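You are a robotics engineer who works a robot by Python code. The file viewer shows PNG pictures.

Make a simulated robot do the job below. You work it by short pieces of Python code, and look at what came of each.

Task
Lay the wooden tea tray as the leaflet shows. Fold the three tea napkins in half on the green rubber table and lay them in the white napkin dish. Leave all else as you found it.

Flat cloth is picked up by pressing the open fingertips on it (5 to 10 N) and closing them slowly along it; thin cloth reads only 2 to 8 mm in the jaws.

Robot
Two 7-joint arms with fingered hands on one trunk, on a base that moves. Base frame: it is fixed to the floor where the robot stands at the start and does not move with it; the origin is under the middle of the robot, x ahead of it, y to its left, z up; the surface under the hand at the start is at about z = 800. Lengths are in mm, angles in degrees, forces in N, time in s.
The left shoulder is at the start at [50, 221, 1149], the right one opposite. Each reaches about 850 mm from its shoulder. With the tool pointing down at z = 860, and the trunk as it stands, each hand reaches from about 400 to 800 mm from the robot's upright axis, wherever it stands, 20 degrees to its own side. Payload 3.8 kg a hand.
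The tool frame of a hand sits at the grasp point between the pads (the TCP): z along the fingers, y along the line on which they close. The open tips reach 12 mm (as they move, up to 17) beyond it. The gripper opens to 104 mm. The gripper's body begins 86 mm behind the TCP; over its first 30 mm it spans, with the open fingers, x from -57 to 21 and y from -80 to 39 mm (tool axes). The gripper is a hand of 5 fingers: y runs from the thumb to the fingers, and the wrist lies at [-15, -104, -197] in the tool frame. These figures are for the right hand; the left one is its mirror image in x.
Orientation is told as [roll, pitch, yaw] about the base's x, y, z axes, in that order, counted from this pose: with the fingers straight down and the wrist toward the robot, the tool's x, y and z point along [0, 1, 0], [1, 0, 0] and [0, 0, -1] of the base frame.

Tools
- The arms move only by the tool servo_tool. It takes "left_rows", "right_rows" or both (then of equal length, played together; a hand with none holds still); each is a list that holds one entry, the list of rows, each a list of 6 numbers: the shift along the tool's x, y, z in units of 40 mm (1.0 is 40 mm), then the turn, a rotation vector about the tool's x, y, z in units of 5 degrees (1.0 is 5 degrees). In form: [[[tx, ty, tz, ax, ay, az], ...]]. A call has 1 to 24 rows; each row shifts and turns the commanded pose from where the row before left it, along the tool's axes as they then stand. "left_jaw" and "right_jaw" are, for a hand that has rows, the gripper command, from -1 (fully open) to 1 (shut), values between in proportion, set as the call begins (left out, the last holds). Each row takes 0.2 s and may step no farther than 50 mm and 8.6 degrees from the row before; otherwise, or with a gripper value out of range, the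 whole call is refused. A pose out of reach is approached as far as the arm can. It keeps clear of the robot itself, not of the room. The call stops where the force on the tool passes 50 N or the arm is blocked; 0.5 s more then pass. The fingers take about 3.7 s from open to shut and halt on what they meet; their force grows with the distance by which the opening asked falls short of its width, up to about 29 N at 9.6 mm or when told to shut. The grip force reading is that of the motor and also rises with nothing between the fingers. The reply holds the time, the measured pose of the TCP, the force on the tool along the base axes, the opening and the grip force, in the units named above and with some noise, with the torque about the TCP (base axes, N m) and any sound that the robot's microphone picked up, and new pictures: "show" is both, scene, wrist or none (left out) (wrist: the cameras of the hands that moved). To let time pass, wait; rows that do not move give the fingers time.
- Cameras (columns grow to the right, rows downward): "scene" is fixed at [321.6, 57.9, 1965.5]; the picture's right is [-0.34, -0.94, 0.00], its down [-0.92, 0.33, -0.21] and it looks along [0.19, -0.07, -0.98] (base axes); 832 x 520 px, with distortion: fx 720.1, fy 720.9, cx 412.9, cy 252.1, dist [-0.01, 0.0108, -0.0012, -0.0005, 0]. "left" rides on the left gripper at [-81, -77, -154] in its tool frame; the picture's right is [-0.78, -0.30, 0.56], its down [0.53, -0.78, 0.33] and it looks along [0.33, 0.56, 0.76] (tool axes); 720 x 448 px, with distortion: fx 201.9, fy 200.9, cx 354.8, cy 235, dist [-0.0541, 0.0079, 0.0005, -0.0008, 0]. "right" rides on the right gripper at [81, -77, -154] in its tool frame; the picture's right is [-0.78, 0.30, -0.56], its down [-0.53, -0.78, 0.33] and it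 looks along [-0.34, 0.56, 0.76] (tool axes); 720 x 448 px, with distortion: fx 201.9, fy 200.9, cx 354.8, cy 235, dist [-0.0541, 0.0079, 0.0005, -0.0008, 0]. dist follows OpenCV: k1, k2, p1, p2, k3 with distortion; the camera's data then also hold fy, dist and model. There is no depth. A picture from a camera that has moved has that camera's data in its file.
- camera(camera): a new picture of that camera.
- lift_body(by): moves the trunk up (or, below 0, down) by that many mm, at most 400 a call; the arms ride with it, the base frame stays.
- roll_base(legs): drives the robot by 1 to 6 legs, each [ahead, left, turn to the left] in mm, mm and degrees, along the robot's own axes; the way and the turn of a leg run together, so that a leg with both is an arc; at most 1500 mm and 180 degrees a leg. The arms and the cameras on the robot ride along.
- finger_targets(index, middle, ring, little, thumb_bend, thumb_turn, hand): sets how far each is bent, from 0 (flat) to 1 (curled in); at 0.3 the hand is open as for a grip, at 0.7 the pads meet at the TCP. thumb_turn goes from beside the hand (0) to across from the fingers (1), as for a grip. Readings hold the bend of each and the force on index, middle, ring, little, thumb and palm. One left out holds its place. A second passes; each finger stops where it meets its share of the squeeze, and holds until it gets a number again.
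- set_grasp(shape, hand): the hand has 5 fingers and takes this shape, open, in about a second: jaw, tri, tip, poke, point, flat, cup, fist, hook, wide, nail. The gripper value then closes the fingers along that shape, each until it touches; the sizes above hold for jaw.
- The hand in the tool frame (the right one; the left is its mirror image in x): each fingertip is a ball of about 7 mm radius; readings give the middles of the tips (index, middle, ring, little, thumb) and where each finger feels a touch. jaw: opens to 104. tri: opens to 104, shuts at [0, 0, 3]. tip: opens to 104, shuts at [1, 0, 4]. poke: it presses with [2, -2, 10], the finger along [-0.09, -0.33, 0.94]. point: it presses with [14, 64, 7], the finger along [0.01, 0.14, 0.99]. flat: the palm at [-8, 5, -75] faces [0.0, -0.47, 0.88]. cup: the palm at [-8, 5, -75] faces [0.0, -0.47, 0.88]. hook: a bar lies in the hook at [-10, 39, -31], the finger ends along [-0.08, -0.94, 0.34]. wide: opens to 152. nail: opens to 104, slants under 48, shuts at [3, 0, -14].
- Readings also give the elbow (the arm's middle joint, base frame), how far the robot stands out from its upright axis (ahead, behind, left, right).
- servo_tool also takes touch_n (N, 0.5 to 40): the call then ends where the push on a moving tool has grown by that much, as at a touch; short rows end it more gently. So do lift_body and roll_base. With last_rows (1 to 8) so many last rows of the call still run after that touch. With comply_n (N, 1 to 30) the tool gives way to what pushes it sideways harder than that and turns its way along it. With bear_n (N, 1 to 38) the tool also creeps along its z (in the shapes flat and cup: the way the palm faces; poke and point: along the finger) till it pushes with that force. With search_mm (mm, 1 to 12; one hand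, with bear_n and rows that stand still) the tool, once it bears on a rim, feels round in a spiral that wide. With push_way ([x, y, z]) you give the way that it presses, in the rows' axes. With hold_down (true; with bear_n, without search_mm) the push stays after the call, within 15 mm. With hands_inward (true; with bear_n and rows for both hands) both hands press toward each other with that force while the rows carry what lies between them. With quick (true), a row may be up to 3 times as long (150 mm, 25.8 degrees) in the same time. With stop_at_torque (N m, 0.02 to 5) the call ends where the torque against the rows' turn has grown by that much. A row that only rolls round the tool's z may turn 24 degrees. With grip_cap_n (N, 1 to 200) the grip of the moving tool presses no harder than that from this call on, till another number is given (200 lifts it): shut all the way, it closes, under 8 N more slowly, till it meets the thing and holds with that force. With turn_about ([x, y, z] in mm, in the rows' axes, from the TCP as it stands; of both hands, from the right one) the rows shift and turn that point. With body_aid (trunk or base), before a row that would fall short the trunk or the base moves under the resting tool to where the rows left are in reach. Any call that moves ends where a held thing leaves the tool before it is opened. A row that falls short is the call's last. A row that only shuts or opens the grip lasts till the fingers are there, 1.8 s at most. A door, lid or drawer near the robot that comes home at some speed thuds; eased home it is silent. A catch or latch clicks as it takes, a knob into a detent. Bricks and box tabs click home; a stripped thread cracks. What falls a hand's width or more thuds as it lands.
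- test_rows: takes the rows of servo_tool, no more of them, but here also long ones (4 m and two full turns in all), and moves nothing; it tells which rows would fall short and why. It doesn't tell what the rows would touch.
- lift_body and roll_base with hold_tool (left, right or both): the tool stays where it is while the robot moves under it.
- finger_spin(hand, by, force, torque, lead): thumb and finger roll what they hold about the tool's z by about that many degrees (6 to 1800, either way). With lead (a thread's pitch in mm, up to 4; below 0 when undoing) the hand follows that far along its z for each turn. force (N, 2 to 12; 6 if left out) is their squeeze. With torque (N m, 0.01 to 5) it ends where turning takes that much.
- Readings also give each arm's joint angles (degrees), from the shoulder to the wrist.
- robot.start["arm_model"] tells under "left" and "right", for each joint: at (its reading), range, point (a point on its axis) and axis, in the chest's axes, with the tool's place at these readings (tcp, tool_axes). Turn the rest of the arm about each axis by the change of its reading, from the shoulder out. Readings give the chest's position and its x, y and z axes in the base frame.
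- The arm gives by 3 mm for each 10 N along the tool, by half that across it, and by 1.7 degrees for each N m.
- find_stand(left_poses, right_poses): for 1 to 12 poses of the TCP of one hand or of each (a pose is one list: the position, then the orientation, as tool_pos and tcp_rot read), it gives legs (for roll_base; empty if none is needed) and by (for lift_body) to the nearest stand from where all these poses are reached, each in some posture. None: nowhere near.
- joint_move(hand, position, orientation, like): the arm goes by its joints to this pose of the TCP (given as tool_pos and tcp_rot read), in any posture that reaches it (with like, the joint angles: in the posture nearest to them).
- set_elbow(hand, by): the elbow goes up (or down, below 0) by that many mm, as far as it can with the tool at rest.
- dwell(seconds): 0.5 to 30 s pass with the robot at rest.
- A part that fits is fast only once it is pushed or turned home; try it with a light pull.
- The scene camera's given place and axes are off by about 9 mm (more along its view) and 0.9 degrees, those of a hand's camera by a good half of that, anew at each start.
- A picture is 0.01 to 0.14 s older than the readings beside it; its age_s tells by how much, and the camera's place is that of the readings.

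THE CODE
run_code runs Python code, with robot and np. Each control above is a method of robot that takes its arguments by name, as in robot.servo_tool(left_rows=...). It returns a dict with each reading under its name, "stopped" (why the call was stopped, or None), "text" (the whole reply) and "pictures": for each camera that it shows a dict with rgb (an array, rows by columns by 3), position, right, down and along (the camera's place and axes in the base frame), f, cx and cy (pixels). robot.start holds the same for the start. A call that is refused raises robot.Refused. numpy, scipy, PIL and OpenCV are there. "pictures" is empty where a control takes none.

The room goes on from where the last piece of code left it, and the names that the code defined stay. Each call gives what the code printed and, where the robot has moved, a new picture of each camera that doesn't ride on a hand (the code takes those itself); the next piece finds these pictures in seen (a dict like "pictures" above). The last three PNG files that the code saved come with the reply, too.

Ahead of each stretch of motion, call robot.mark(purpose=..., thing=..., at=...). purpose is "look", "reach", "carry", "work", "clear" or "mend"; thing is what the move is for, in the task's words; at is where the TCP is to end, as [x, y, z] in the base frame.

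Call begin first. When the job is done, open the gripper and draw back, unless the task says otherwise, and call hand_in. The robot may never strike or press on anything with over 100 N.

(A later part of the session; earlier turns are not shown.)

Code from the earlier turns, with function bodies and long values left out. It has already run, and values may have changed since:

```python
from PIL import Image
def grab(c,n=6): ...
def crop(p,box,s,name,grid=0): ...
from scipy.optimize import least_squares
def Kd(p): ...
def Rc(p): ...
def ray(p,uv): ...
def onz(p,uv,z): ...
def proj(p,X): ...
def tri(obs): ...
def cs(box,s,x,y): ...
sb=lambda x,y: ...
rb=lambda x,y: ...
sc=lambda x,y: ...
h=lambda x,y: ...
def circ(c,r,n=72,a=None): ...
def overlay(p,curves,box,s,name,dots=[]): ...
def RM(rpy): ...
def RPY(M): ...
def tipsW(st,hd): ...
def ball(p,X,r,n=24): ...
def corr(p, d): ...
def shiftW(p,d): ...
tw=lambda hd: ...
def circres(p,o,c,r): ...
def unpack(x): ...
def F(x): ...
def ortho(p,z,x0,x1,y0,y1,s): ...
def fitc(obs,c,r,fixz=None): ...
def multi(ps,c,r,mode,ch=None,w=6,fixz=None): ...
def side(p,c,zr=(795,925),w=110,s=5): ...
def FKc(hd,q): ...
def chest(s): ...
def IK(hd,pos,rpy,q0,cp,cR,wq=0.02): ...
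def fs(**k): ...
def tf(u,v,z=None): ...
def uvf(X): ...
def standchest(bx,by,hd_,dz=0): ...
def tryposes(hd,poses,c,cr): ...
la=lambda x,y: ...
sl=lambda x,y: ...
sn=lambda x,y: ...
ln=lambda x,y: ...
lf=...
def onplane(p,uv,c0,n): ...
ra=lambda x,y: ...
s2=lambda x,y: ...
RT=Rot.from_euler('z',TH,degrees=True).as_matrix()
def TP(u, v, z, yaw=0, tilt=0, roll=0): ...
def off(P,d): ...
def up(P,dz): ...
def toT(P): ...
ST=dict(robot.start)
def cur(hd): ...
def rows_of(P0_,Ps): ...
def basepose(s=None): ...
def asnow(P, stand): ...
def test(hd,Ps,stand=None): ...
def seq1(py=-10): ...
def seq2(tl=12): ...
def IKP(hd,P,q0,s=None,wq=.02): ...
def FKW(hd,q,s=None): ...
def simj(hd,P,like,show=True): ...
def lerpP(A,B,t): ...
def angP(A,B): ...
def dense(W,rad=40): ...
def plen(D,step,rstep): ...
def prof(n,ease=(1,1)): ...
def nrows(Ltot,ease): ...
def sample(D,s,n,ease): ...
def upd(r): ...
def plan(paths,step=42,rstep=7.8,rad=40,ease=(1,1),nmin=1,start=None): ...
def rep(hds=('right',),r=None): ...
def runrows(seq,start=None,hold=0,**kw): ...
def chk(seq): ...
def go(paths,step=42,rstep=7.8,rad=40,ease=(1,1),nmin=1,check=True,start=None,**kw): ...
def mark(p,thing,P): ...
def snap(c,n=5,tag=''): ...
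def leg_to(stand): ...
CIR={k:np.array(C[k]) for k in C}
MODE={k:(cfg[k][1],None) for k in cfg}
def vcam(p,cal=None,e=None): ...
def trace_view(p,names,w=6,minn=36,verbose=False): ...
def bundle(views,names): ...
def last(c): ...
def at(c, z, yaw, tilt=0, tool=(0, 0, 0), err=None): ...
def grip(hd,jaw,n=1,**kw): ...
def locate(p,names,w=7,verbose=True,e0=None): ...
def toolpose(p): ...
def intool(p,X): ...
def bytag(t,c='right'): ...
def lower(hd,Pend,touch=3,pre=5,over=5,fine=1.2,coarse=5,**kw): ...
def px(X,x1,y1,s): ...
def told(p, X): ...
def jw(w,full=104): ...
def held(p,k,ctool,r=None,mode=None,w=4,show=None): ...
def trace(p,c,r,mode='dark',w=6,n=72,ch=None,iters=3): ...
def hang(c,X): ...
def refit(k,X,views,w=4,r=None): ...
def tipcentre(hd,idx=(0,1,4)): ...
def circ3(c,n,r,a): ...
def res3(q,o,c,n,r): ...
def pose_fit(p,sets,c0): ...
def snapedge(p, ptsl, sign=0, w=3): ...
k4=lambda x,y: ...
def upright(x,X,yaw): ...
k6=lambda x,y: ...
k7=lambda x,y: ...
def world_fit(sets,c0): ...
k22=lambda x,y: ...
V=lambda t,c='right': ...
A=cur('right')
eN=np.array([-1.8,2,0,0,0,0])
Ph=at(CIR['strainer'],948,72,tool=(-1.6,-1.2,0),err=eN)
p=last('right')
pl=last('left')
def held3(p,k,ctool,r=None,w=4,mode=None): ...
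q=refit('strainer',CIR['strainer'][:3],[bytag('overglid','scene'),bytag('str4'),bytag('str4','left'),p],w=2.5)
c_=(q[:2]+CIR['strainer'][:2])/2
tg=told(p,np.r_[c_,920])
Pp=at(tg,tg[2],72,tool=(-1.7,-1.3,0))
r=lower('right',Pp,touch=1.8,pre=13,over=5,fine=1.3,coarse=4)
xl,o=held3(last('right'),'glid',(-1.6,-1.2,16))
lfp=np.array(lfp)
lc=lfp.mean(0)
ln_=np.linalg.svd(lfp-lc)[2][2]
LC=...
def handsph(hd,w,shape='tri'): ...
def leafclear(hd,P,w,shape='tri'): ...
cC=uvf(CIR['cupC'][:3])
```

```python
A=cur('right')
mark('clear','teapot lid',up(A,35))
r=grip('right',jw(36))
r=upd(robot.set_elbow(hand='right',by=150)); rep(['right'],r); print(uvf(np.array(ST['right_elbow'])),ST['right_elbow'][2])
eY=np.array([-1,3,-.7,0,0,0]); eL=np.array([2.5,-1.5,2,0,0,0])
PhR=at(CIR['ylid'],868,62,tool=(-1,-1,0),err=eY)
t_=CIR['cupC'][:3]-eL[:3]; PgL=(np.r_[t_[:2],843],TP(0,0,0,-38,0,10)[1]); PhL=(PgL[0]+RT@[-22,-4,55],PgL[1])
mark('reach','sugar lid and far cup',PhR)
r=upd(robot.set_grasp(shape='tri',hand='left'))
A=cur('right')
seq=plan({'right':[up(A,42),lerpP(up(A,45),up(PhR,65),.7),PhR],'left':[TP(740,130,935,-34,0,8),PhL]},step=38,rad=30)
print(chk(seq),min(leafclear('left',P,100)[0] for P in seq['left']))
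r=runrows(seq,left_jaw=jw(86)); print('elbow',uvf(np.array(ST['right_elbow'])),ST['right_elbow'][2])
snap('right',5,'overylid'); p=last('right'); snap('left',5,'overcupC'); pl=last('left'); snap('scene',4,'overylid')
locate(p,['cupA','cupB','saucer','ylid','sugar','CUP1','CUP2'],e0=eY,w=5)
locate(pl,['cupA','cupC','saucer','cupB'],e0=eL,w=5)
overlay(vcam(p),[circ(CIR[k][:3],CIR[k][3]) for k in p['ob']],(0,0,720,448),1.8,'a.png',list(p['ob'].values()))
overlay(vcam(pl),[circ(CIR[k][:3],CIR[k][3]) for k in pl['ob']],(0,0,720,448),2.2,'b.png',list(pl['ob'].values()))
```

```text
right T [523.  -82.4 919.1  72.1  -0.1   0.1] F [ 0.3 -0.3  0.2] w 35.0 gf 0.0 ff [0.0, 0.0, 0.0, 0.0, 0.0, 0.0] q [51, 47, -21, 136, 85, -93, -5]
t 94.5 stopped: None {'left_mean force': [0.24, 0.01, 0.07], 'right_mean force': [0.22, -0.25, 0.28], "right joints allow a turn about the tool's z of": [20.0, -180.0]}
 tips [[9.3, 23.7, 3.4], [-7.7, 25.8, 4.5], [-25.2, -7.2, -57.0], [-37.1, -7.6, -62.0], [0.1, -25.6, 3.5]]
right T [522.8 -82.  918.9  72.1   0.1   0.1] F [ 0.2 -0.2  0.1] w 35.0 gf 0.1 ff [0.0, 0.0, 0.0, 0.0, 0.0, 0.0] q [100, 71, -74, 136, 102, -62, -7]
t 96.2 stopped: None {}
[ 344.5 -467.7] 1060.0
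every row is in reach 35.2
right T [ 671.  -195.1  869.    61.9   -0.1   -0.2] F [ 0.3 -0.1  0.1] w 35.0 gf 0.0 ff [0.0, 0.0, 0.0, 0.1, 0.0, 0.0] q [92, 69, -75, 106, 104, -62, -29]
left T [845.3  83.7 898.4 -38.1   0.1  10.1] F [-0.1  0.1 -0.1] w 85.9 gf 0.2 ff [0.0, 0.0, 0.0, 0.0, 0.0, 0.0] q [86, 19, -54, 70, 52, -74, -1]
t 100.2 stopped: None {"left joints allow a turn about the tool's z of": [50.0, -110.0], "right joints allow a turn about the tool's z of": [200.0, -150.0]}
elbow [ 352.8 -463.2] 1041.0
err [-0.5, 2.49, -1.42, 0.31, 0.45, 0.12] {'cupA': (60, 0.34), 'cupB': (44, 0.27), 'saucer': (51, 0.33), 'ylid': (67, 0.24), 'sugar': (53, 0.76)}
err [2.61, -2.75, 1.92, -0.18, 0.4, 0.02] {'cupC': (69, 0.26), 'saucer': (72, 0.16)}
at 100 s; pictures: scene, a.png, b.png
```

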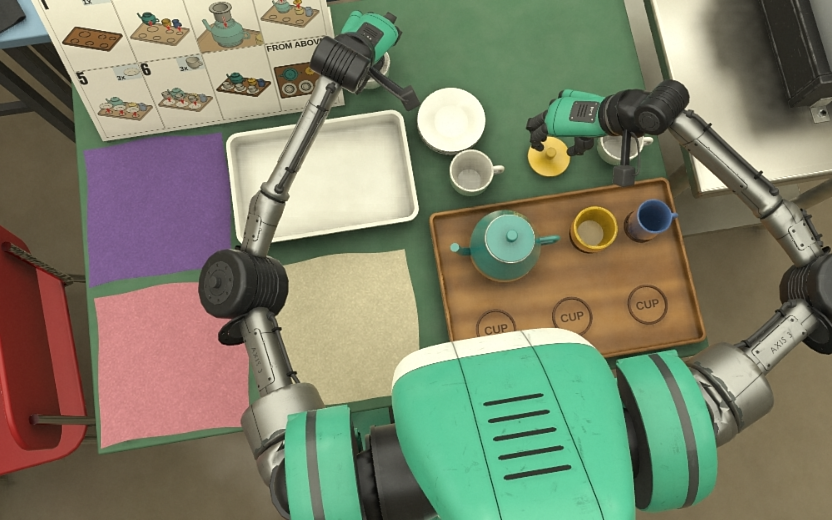

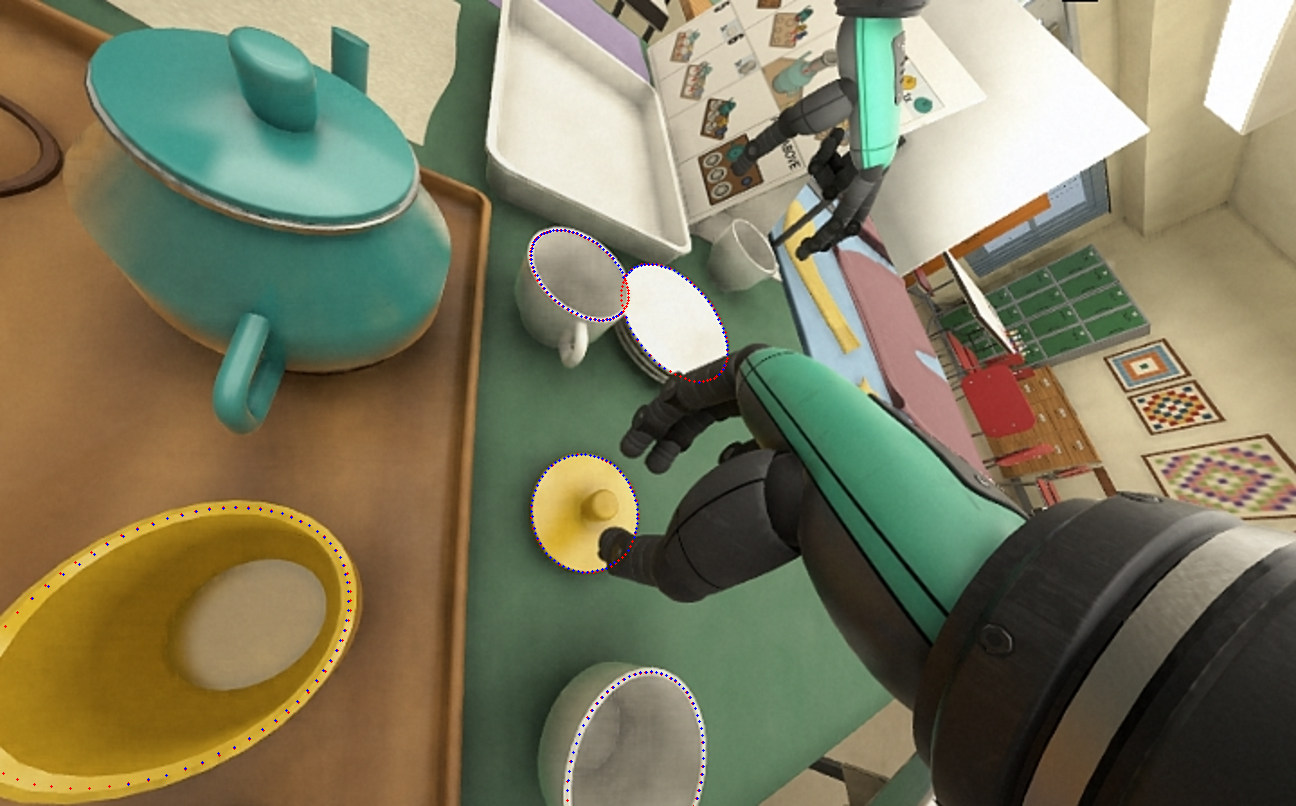

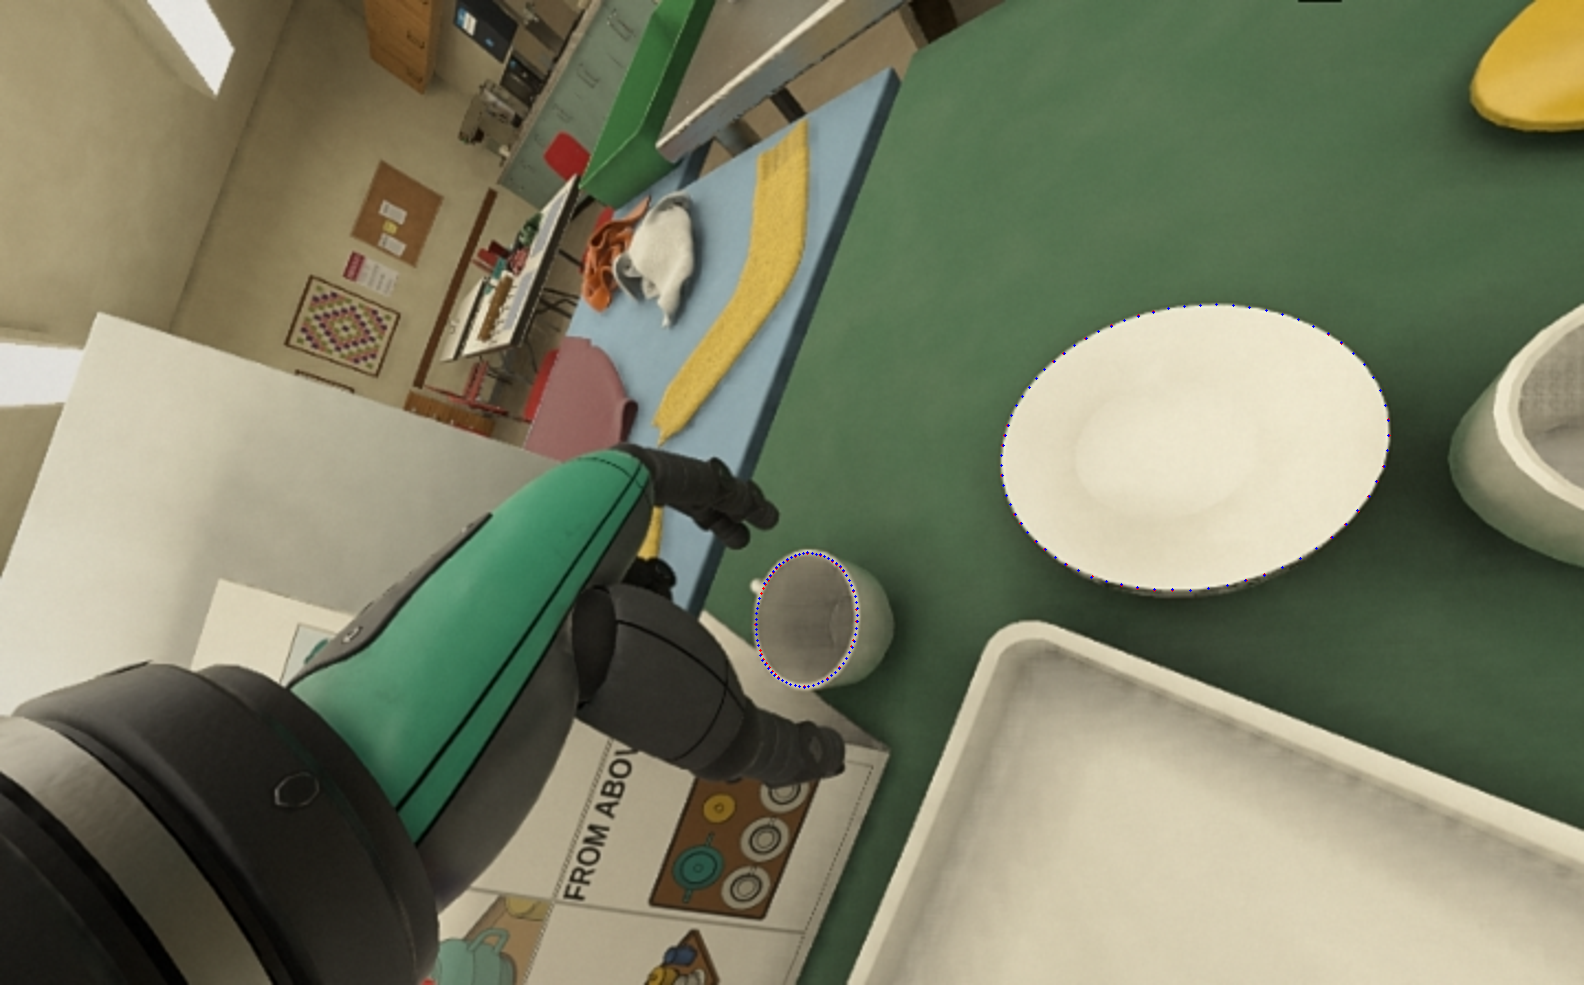

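```python
p=last('right'); pl=last('left')
t_=told(p,np.r_[CIR['ylid'][:2],829.3]); PgR=at(t_,t_[2],62,tool=(0,-1,0))
t_=told(pl,np.r_[CIR['cupC'][:2],840]); M=TP(0,0,0,-38,0,10)[1]; PgL=(t_-M@[0,0,3.5],M)
seq=plan({'right':[PgR],'left':[up(PgL,38),PgL]},step=17,rad=14); print(chk(seq),min(leafclear('left',P,86)[0] for P in seq['left']))
mark('reach','sugar lid and far cup',PgR)
r=runrows(seq)
r=upd(robot.servo_tool(left_rows=[[[0]*6]*2],right_rows=[[[0]*6]*2],left_jaw=1,right_jaw=1,grip_cap_n=9)); rep(['right','left'],r); print(ST['left_fingertips'],tipcentre('left'),tipcentre('right'))
snap('right',3,'ylidheld'); last('right')['err']=p['err'].copy(); xl,o=held3(last('right'),'ylid',(0,-1,16.5))
snap('left',3,'cupCheld'); last('left')['err']=pl['err'].copy(); xc,oc=held3(last('left'),'cupC',(3,0,-13))
overlay(vcam(last('left')),[],(260,190,440,370),5,'a.png',[oc]); overlay(vcam(last('right')),[],(260,190,440,370),5,'b.png',[o])
```

```text
every row is in reach 12.5
right T [ 673.7 -194.9  831.    61.8   -0.     0.1] F [0.4 0.  0.2] w 35.0 gf 0.1 ff [0.0, 0.0, 0.0, 0.0, 0.0, 0.0] q [90, 69, -78, 105, 103, -57, -32]
left T [867.   89.5 841.6 -38.1   0.1  10. ] F [ 0.4 -0.3 -0.2] w 85.9 gf 0.1 ff [0.0, 0.0, 0.0, 0.0, 0.0, 0.0] q [84, 17, -56, 62, 52, -66, -5]
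t 102.0 stopped: None {"left joints allow a turn about the tool's z of": [40.0, -90.0], "right joints allow a turn about the tool's z of": [180.0, -150.0]}
right T [ 673.9 -194.7  831.    61.9   -0.     0.1] F [0.2 0.  0.1] w 10.2 gf 6.4 ff [2.7, 3.5, 0.1, 0.0, 6.2, 0.0] q [90, 69, -78, 105, 103, -57, -32]
left T [867.2  89.8 841.2 -38.1  -0.   10. ] F [ 0.5 -0.3 -0.2] w 64.0 gf 9.0 ff [4.2, 4.4, 0.0, 0.1, 8.3, 0.0] q [84, 17, -56, 62, 52, -66, -5]
t 104.7 stopped: None {'left_mean force': [0.44, -0.47, -0.14], 'left_touch': [[-7.9, 34.5, 4.0], [6.9, 37.7, 3.3], None, None, [-0.1, -32.2, 2.8]], 'right_mean force': [0.3, -0.01, 0.26], 'right_touch': [[5.0, 6.9, 4.4], [-6.9, 7.9, 4.0], None, None, [0.4, -8.2, 2.5]], "left joints allow a turn about the tool's z of": [40.0, -100.0], "right joints allow a turn about the tool's z of": [180.0, -150.0]}
[[-8.9, 40.0, 4.2], [8.4, 41.8, 4.2], [24.3, -5.3, -64.2], [37.5, -5.9, -69.1], [0.7, -37.9, 3.3]] [ 3.8  2.  40. ] [-1.4  1.  14.2]
n 95 fixz [ 0.8 -0.6 16.5] 35.8
centre [ 0.5 -0.3 17.2] tilt deg (axis toward x,y) [-0.1 -0.3] rms 0.25
n 74 fixz [  2.5  -0.3 -13.1] 34.7
centre [  3.3   1.5 -10.6] tilt deg (axis toward x,y) [-7.6  1.9] rms 0.35
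at 105 s; pictures: scene, a.png, b.png
```

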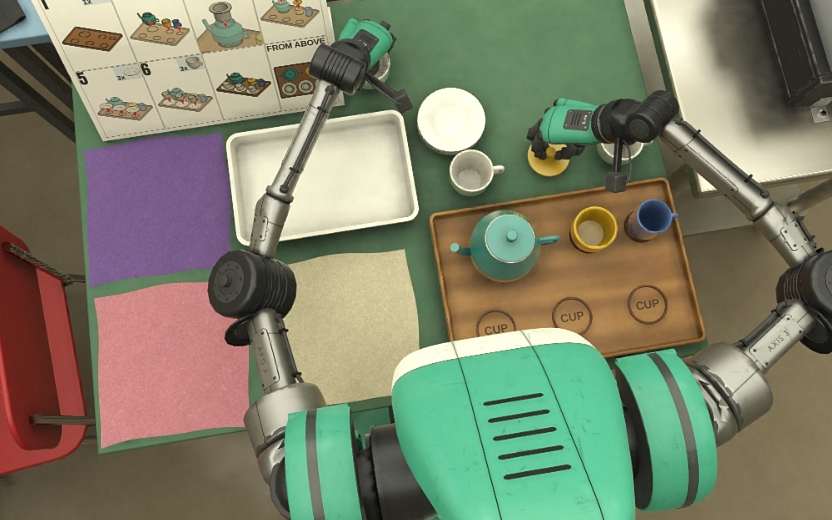

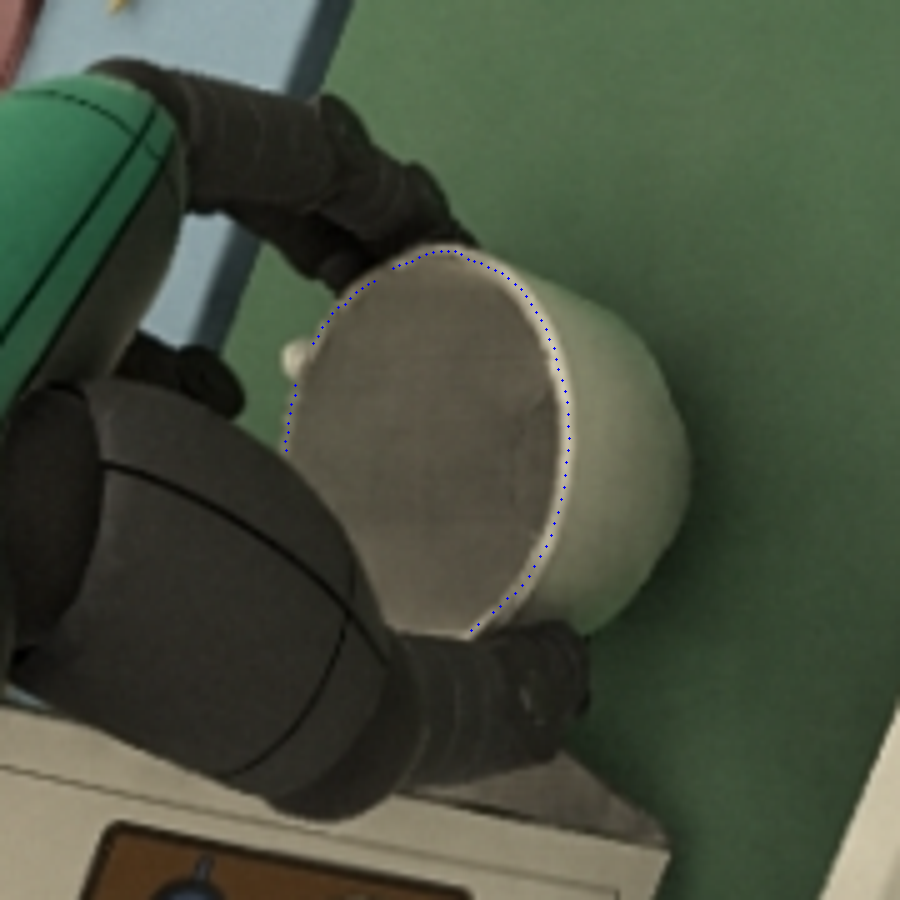

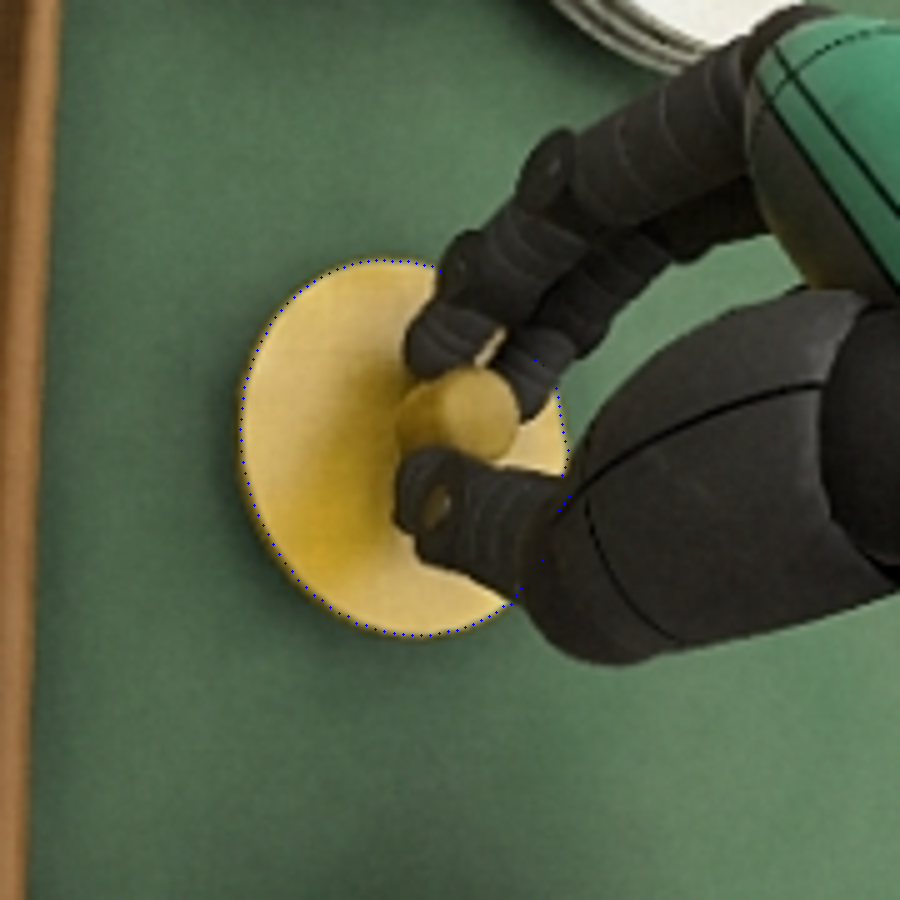

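```python
AR=cur('right'); AL=cur('left'); eN=np.array([-1.6,1.6,-.8,0,0,0])
PhR=at(CIR['sugar'],908,70,tool=(.5,-.3,0),err=eN)
WL=[up(AL,25),(AL[0]+RT@[-75,-5,82],AL[1]),TP(680,160,925,-55,0,10)]
seq=plan({'right':[up(AR,60),lerpP(up(AR,85),up(PhR,8),.8),PhR],'left':WL},step=26,rad=[22,30]); print(chk(seq),min(leafclear('left',P,64)[0] for P in seq['left']),len(seq['left']))
assert 'every' in chk(seq)
mark('carry','sugar lid',PhR)
r=runrows(seq); print('elbow',uvf(np.array(ST['right_elbow'])),ST['right_elbow'][2])
snap('right',6,'ylidover'); p=last('right'); snap('left',5,'cupCwait'); pl=last('left')
locate(p,['CUP1','CUP2','CUP3','cupA','cupB','saucer','sugar','milk'],e0=eN,w=4)
xl,o=held3(p,'ylid',(0.5,-.3,17)); xc,oc=held3(pl,'cupC',(3,1,-11))
overlay(vcam(p),[circ(CIR[k][:3],CIR[k][3]) for k in ['sugar','milk','CUP2','CUP3']],(160,150,460,440),4,'a.png',[o])
overlay(vcam(pl),[],(0,0,720,448),1.8,'b.png',[oc])
```

```text
every row is in reach 17.2 12
right T [ 527.4 -232.4  908.7   70.2    0.1    0. ] F [ 0.5 -0.1 -0.6] w 10.3 gf 9.0 ff [3.5, 4.5, 0.0, 0.0, 7.9, 0.2] q [92, 97, -69, 130, 120, -66, -40]
left T [679.6 160.1 926.8 -54.9  -0.1  10. ] F [ 0.5 -0.3 -1.2] w 64.0 gf 9.0 ff [4.2, 4.4, 0.1, 0.0, 8.3, 0.0] q [73, 50, -42, 114, 73, -81, -6]
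t 107.6 stopped: None {'left_touch': [[-8.0, 35.1, 4.8], [6.9, 36.5, 3.5], None, None, [-0.6, -31.8, 3.5]], 'right_touch': [[4.6, 6.8, 4.6], [-4.9, 7.7, 3.6], None, None, [0.3, -7.1, 2.6]], "left joints allow a turn about the tool's z of": [170.0, -180.0], "right joints allow a turn about the tool's z of": [30.0, -160.0]}
elbow [ 218.2 -494.3] 1072.9
err [-0.36, 2.02, -0.41, 0.09, 0.46, 0.32] {'CUP1': (72, 0.19), 'CUP2': (72, 0.33), 'CUP3': (72, 0.58), 'cupA': (43, 0.45), 'cupB': (72, 0.51), 'saucer': (30, 0.82), 'sugar': (28, 0.64), 'milk': (69, 1.98)}
n 93 fixz [ 0.2  0.1 17. ] 35.9
centre [-0.1  0.4 17.6] tilt deg (axis toward x,y) [-0.5  0.8] rms 0.39
n 60 fixz [  1.6   0.7 -11.3] 34.1
centre [ 2.8  1.8 -9.2] tilt deg (axis toward x,y) [-8.3  1.2] rms 0.39
at 108 s; pictures: scene, a.png, b.png
```

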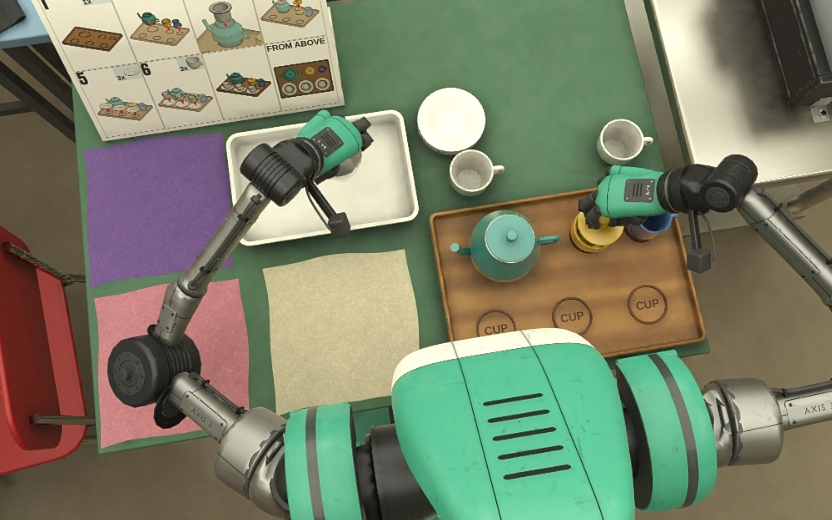

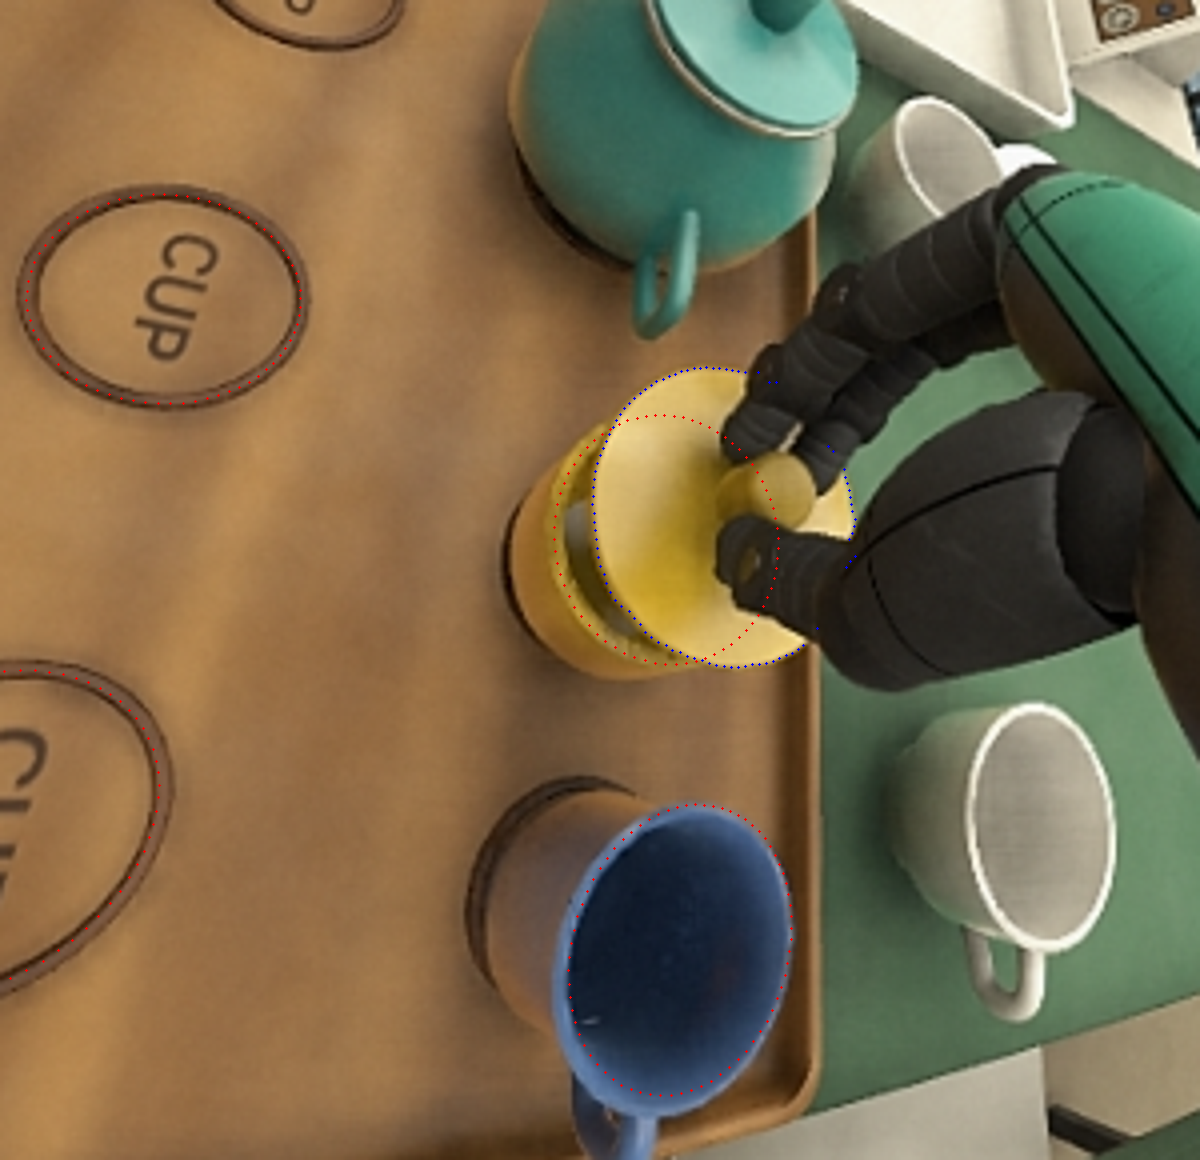

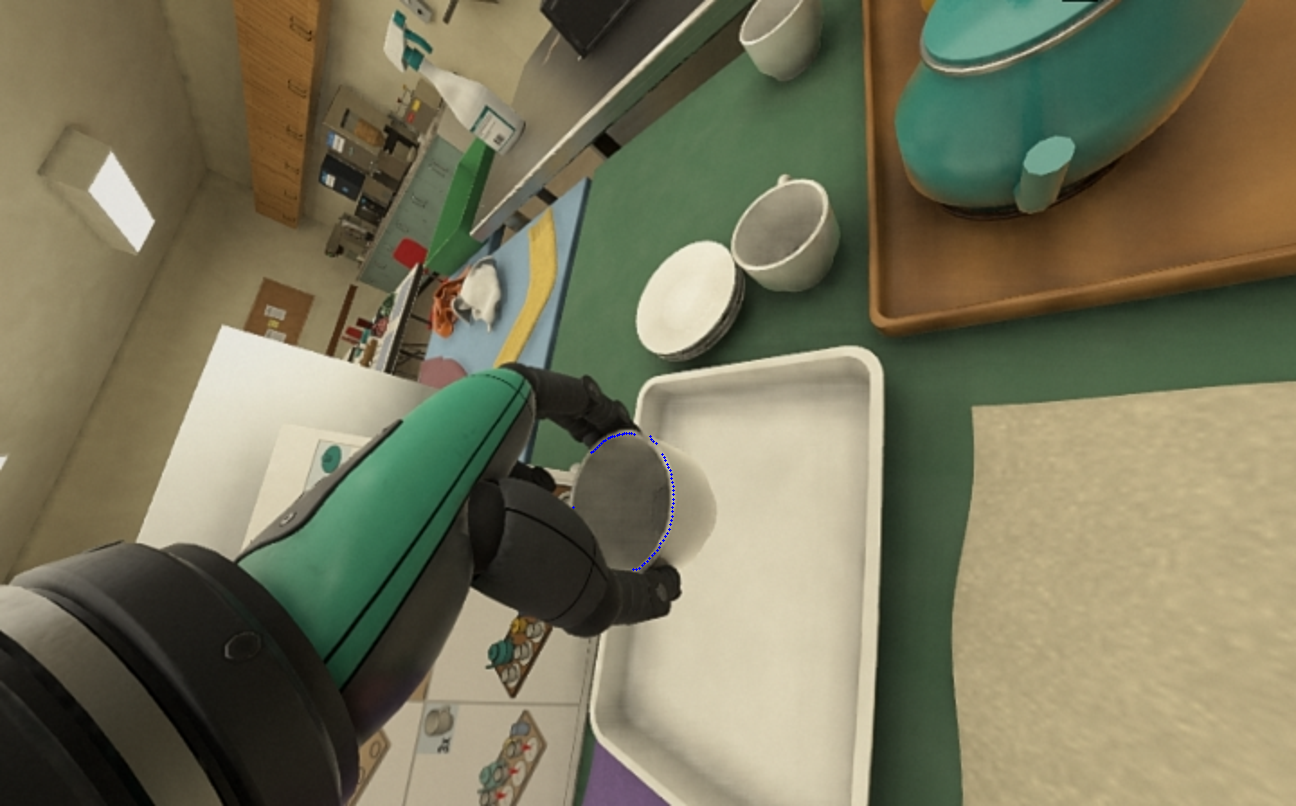

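```python
p=last('right'); locate(p,['CUP1','CUP2','CUP3','cupA','cupB','sugar'],e0=p['err'],w=3)
CIR['milk']=refit('milk',CIR['milk'][:3],[p,bytag('overylid','scene')],w=3); print('ring',CIR['MILK'])
tg=told(p,np.r_[CIR['sugar'][:2],880]); Pp=at(tg,tg[2],70,tool=(0.1,0.2,0)); print(toT(Pp),toT(cur('right')))
mark('carry','sugar lid',Pp)
r=lower('right',Pp,touch=1.8,pre=13,over=5,fine=1.3,coarse=4); print(ST['right_torque'],r.get('right_touch'))
snap('right',4,'yliddown'); last('right')['err']=p['err'].copy(); xl,o=held3(last('right'),'ylid',(0,0,17))
overlay(vcam(last('right')),[circ(CIR['sugar'][:3],35)],(260,190,440,370),5,'a.png',[o])
```

```text
err [-1.21, 1.52, -0.63, 0.24, 0.19, 0.23] {'CUP1': (72, 0.13), 'CUP2': (72, 0.16), 'CUP3': (72, 0.35), 'cupA': (43, 0.28), 'cupB': (72, 0.17), 'sugar': (30, 0.8)}
  right 88 [ 460.4 -409.9  877.5] 26.8
  scene 88 [ 461.  -409.4  877.5] 27.0
milk [ 461.4 -410.5  875.5   27.1] [ 526.2 -323.2] 0.38
ring [ 460.9 -408.8  808.8   26.1]
[ 527.6 -232.8  880.6   70.    -0.     0. ] [ 527.4 -232.4  908.7   70.2    0.1    0. ]
right T [ 527.4 -232.8  879.9   69.7   -0.     0. ] F [0.4 0.  0.6] w 11.1 gf 9.4 ff [4.9, 5.4, 0.0, 0.0, 8.9, 0.0] q [88, 98, -72, 131, 117, -61, -42]
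t 111.6 stopped: stopped in row 17 (right hand): the force on the tool changed by as much as was asked; the commanded pose now lies on the row's line, as far along as the tool got {'left_touch': [[-8.1, 34.5, 3.5], [6.9, 37.5, 2.6], None, None, [-0.6, -31.4, 2.5]], 'right_touch': [[5.1, 7.1, 3.2], [-5.8, 8.2, 4.3], None, None, [0.4, -8.2, 3.6]], "right joints allow a turn about the tool's z of": [30.0, -160.0], 'stopped in row 17 (right hand)': "the force on the tool changed by as much as was asked; the commanded pose now lies on the row's line, as far along as the tool got"}
[-0.03, 0.04, 0.02] [[5.1, 7.1, 3.2], [-5.8, 8.2, 4.3], None, None, [0.4, -8.2, 3.6]]
n 90 fixz [-0.8 -0.1 17. ] 35.9
centre [-1.   0.2 17.5] tilt deg (axis toward x,y) [-2.1 -1.6] rms 0.26
at 112 s; pictures: scene, a.png
```

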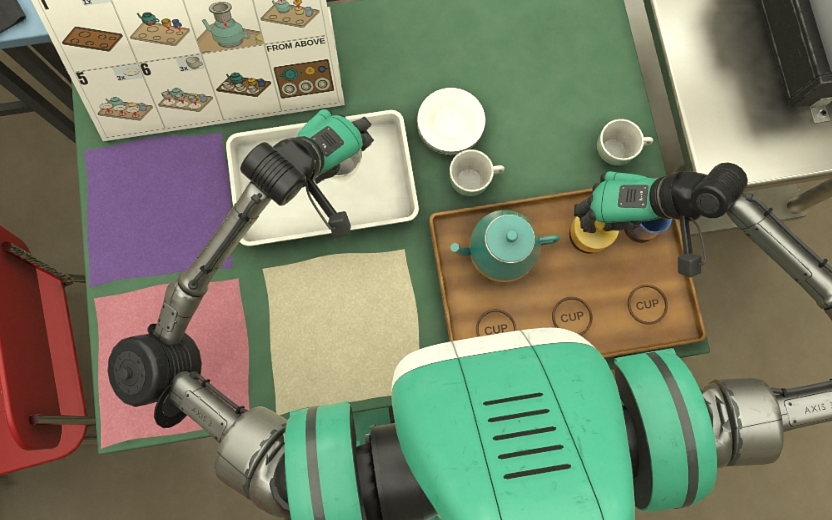

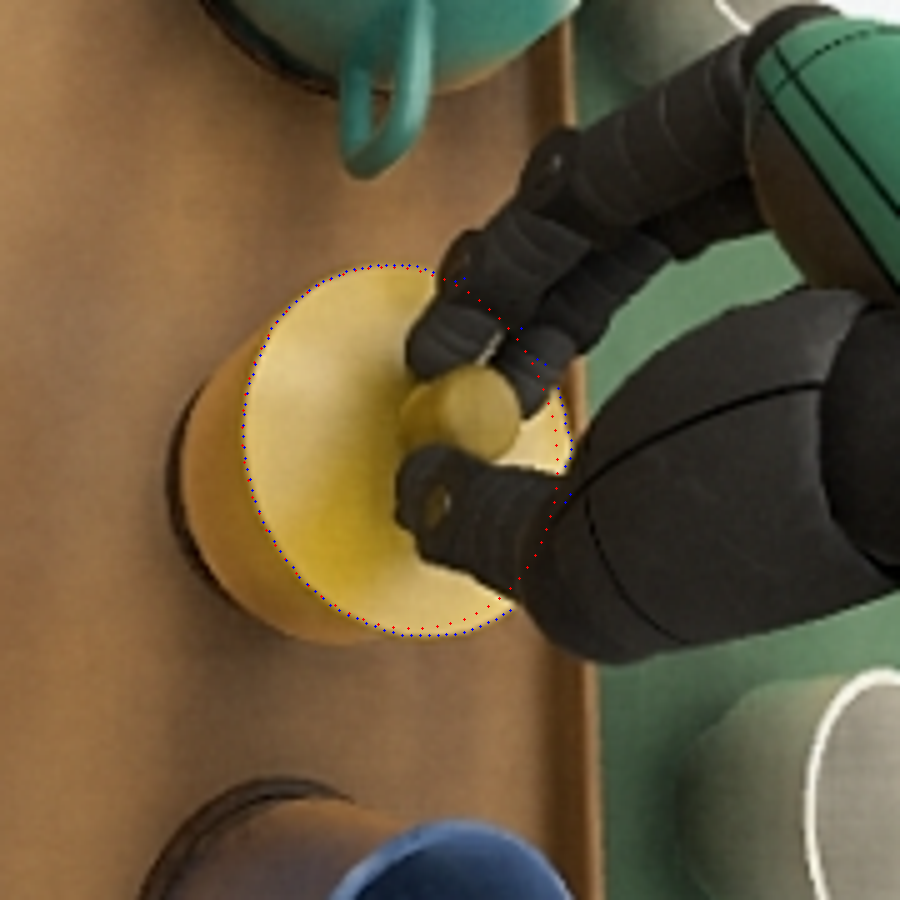

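```python
A=cur('right')
mark('clear','sugar lid',up(A,60))
r=grip('right',jw(40))
snap('right',6,'ylidrel'); p=last('right'); p['err']=bytag('ylidover')['err'].copy(); locate(p,['CUP1','CUP2','CUP3','cupA','cupB'],e0=p['err'],w=3)
xl,o=held3(p,'ylid',(0,0,17)); P=toolpose(p); print(P[0]+P[1]@xl[:3], np.degrees(P[1]@np.r_[xl[3:5],1])[:2])
# rim of the open bowl in earlier views
for t,c in (('milkover','right'),('strover','right'),('strdown','right'),('overylid','right')):
    q=vcam(bytag(t,c)); o,c1,r1=trace(q,CIR['sugar'][:3],33,'bright',w=3,n=120)
    def f(x):
        return res3(q,o,x[:3],[x[3],x[4],-1],33.)
    s=least_squares(f,np.r_[c1,0,0],loss='soft_l1',f_scale=.4,x_scale=[1,1,1,.02,.02]); print(t,len(o),s.x[:3],np.degrees(s.x[3:]))
sets=[(vcam(bytag(t,c)),trace(vcam(bytag(t,c)),CIR['sugar'][:3],33,'bright',w=3,n=120)[0]) for t,c in (('milkover','right'),('strover','right'),('strdown','right'),('overylid','right'),('overylid','scene'))]
s=least_squares(lambda x:np.concatenate([res3(q,o,x[:3],[x[3],x[4],-1],x[5]) for q,o in sets]),np.r_[CIR['sugar'][:3],0,0,33],loss='soft_l1',f_scale=.4,x_scale=[1,1,1,.02,.02,1]); print(s.x[:3],np.degrees(s.x[3:5]),s.x[5],CIR['SUGAR'],CIR['sugar0'])
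crop(p,(260,190,440,370),5,'a.png')
```

```text
right T [ 527.6 -232.8  879.7   69.7   -0.     0. ] F [0.3 0.  0.1] w 39.4 gf 0.0 ff [0.1, 0.0, 0.0, 0.0, 0.0, 0.0] q [88, 98, -72, 131, 117, -61, -42]
t 113.6 stopped: None {'left_mean force': [0.43, -0.04, -1.05], 'left_touch': [[-8.1, 35.6, 4.8], [7.1, 36.7, 2.7], None, None, [-1.3, -32.2, 2.4]], 'right_mean force': [0.31, -0.06, 0.19], "right joints allow a turn about the tool's z of": [30.0, -160.0]}
 tips [[8.7, 26.8, 4.1], [-7.3, 27.1, 4.3], [-25.0, -5.6, -56.5], [-36.6, -8.0, -63.7], [0.4, -27.5, 3.7]]
err [-1.53, 1.75, -0.88, 0.3, 0.08, 0.19] {'CUP1': (72, 0.11), 'CUP2': (72, 0.19), 'CUP3': (72, 0.38), 'cupA': (49, 0.26), 'cupB': (72, 0.15)}
n 92 fixz [-0.2 -0.2 17. ] 35.8
centre [-1.6  1.4 20.7] tilt deg (axis toward x,y) [-2.3  1. ] rms 0.38
[ 479.1 -319.5  858.1] [2.5 0. ]
milkover 120 [ 477.8 -319.3  859. ] [ 0.5 -3.6]
strover 120 [ 477.3 -319.4  860.2] [ 1.  -3.2]
strdown 120 [ 477.2 -320.1  859.2] [ 1.1 -3.9]
overylid 88 [ 477.2 -319.5  860.3] [ 0.7 -3. ]
[ 477.2 -319.4  860.1] [ 0.4 -3.4] 32.95620877758571 [ 476.8 -319.8  808.8   30. ] [ 696.1 -448.   852.    32.9]
at 114 s; pictures: scene, a.png
```

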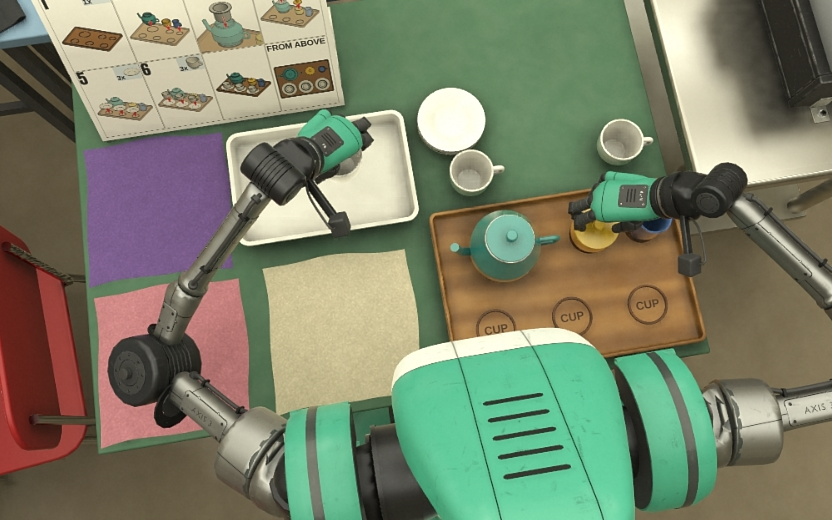

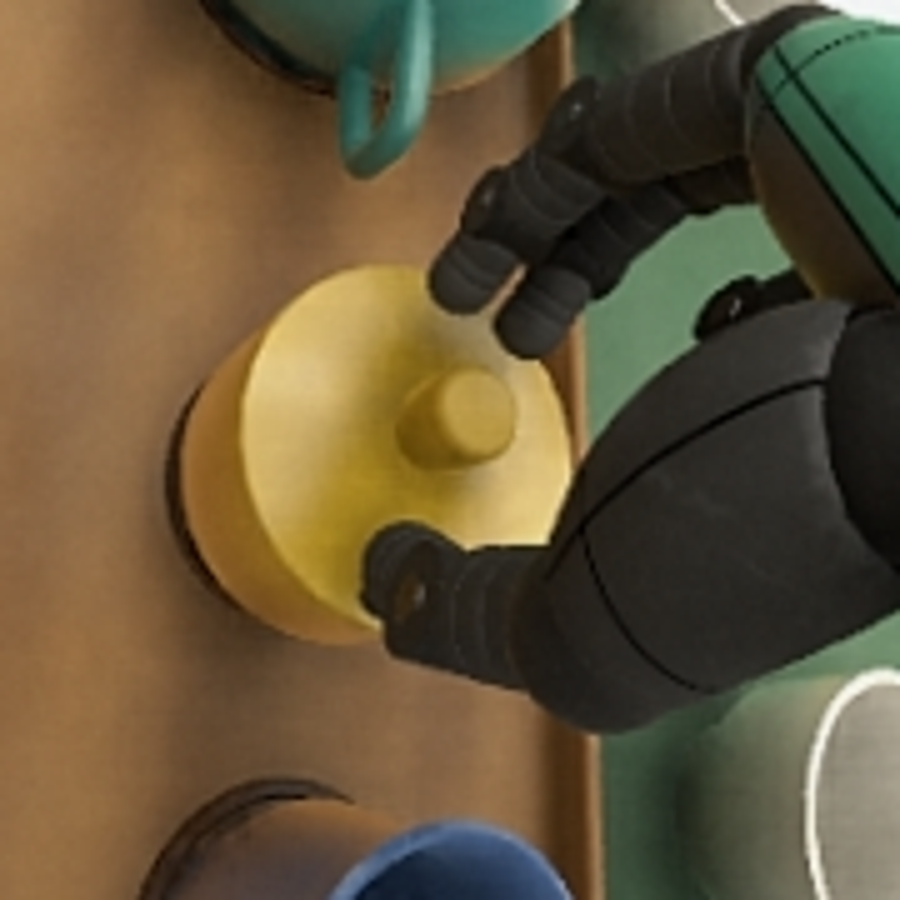

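```python
def tiltfit(k,X,r,views,mode=None,w=3):
    sets=[]
    for t,c in views:
        q=vcam(bytag(t,c))
        try: o,c1,r1=trace(q,np.array(X[:3],float),r,mode or MODE[k][0],w=w,n=120,ch=MODE[k][1])
        except Exception: continue
        if len(o)>45 and abs(r1-r)<1.5: sets.append((q,o))
    s=least_squares(lambda x:np.concatenate([res3(q,o,x[:3],[x[3],x[4],-1],x[5]) for q,o in sets]),np.r_[X[:3],0,0,r],loss='soft_l1',f_scale=.4,x_scale=[1,1,1,.02,.02,1])
    print(k,len(sets),s.x[:3],'tilt',np.degrees(s.x[3:5]),'r',round(s.x[5],1),'rms',round(float(np.std(s.fun)),2)); return s.x
RR=lambda *t:[(a_,'right') for a_ in t]
tiltfit('sugar',CIR['sugar0'],33,RR('oversugar','abovepot','start','lift')+[('start','left'),('lift','scene')])
tiltfit('sugar',CIR['sugar'],33,RR('milkover','milkdown','strover','strdown','overylid')+[('overylid','scene')])
tiltfit('pot',CIR['pot0'],34.3,RR('abovepot','start')+[('lift','scene')])
tiltfit('pot',CIR['pot'],34.3,RR('sugarover','sugardown','overmilk','milkheld')+[('oversugar','scene'),('oversugar','left')])
tiltfit('milk',CIR['milk0'],26.7,RR('oversugar','abovepot','pre','overmilk')+[('start','left'),('lift','scene')])
tiltfit('milk',CIR['milk'],26.7,RR('ylidover','ylidrel','strover','strdown')+[('overylid','scene')])
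tiltfit('strainer',CIR['strainer'],38.7,RR('str4','glidover')+[('overglid','scene'),('str4','left')])
print({k:CIR[k] for k in('TEA','SUGAR','MILK')})
def gam(q,g=.55): q=dict(q); q['rgb']=(255*(q['rgb']/255.)**g).astype(np.uint8); return q
crop(gam(V('overmilk')),(0,130,110,300),7,'a.png'); crop(gam(V('overmilk')),(90,110,240,180),9,'b.png'); crop(gam(V('strover')),(310,325,400,430),10,'c.png')
```

```text
sugar 6 [ 696.1 -447.9  852.1] tilt [-0.2 -0.2] r 32.9 rms 0.16
sugar 6 [ 477.2 -319.4  860. ] tilt [-0.  -3.7] r 32.9 rms 0.29
pot 2 [ 832.1 -449.   890.6] tilt [0.4 0.8] r 34.7 rms 0.16
pot 5 [ 499.  -171.1  898.1] tilt [ 0.2 -0.1] r 34.2 rms 0.39
milk 6 [ 720.3 -293.1  869.6] tilt [ 0.8 -0.2] r 26.8 rms 0.28
milk 5 [ 460.6 -410.   876.6] tilt [0.2 0.6] r 26.9 rms 0.44
strainer 4 [ 498.8 -173.1  901.1] tilt [-0.1 -0.5] r 38.7 rms 0.44
{'TEA': array([ 498.2, -170.9,  808.7,   44. ]), 'SUGAR': array([ 476.8, -319.8,  808.8,   30. ]), 'MILK': array([ 460.9, -408.8,  808.8,   26.1])}
at 114 s; pictures: a.png, b.png, c.png
```

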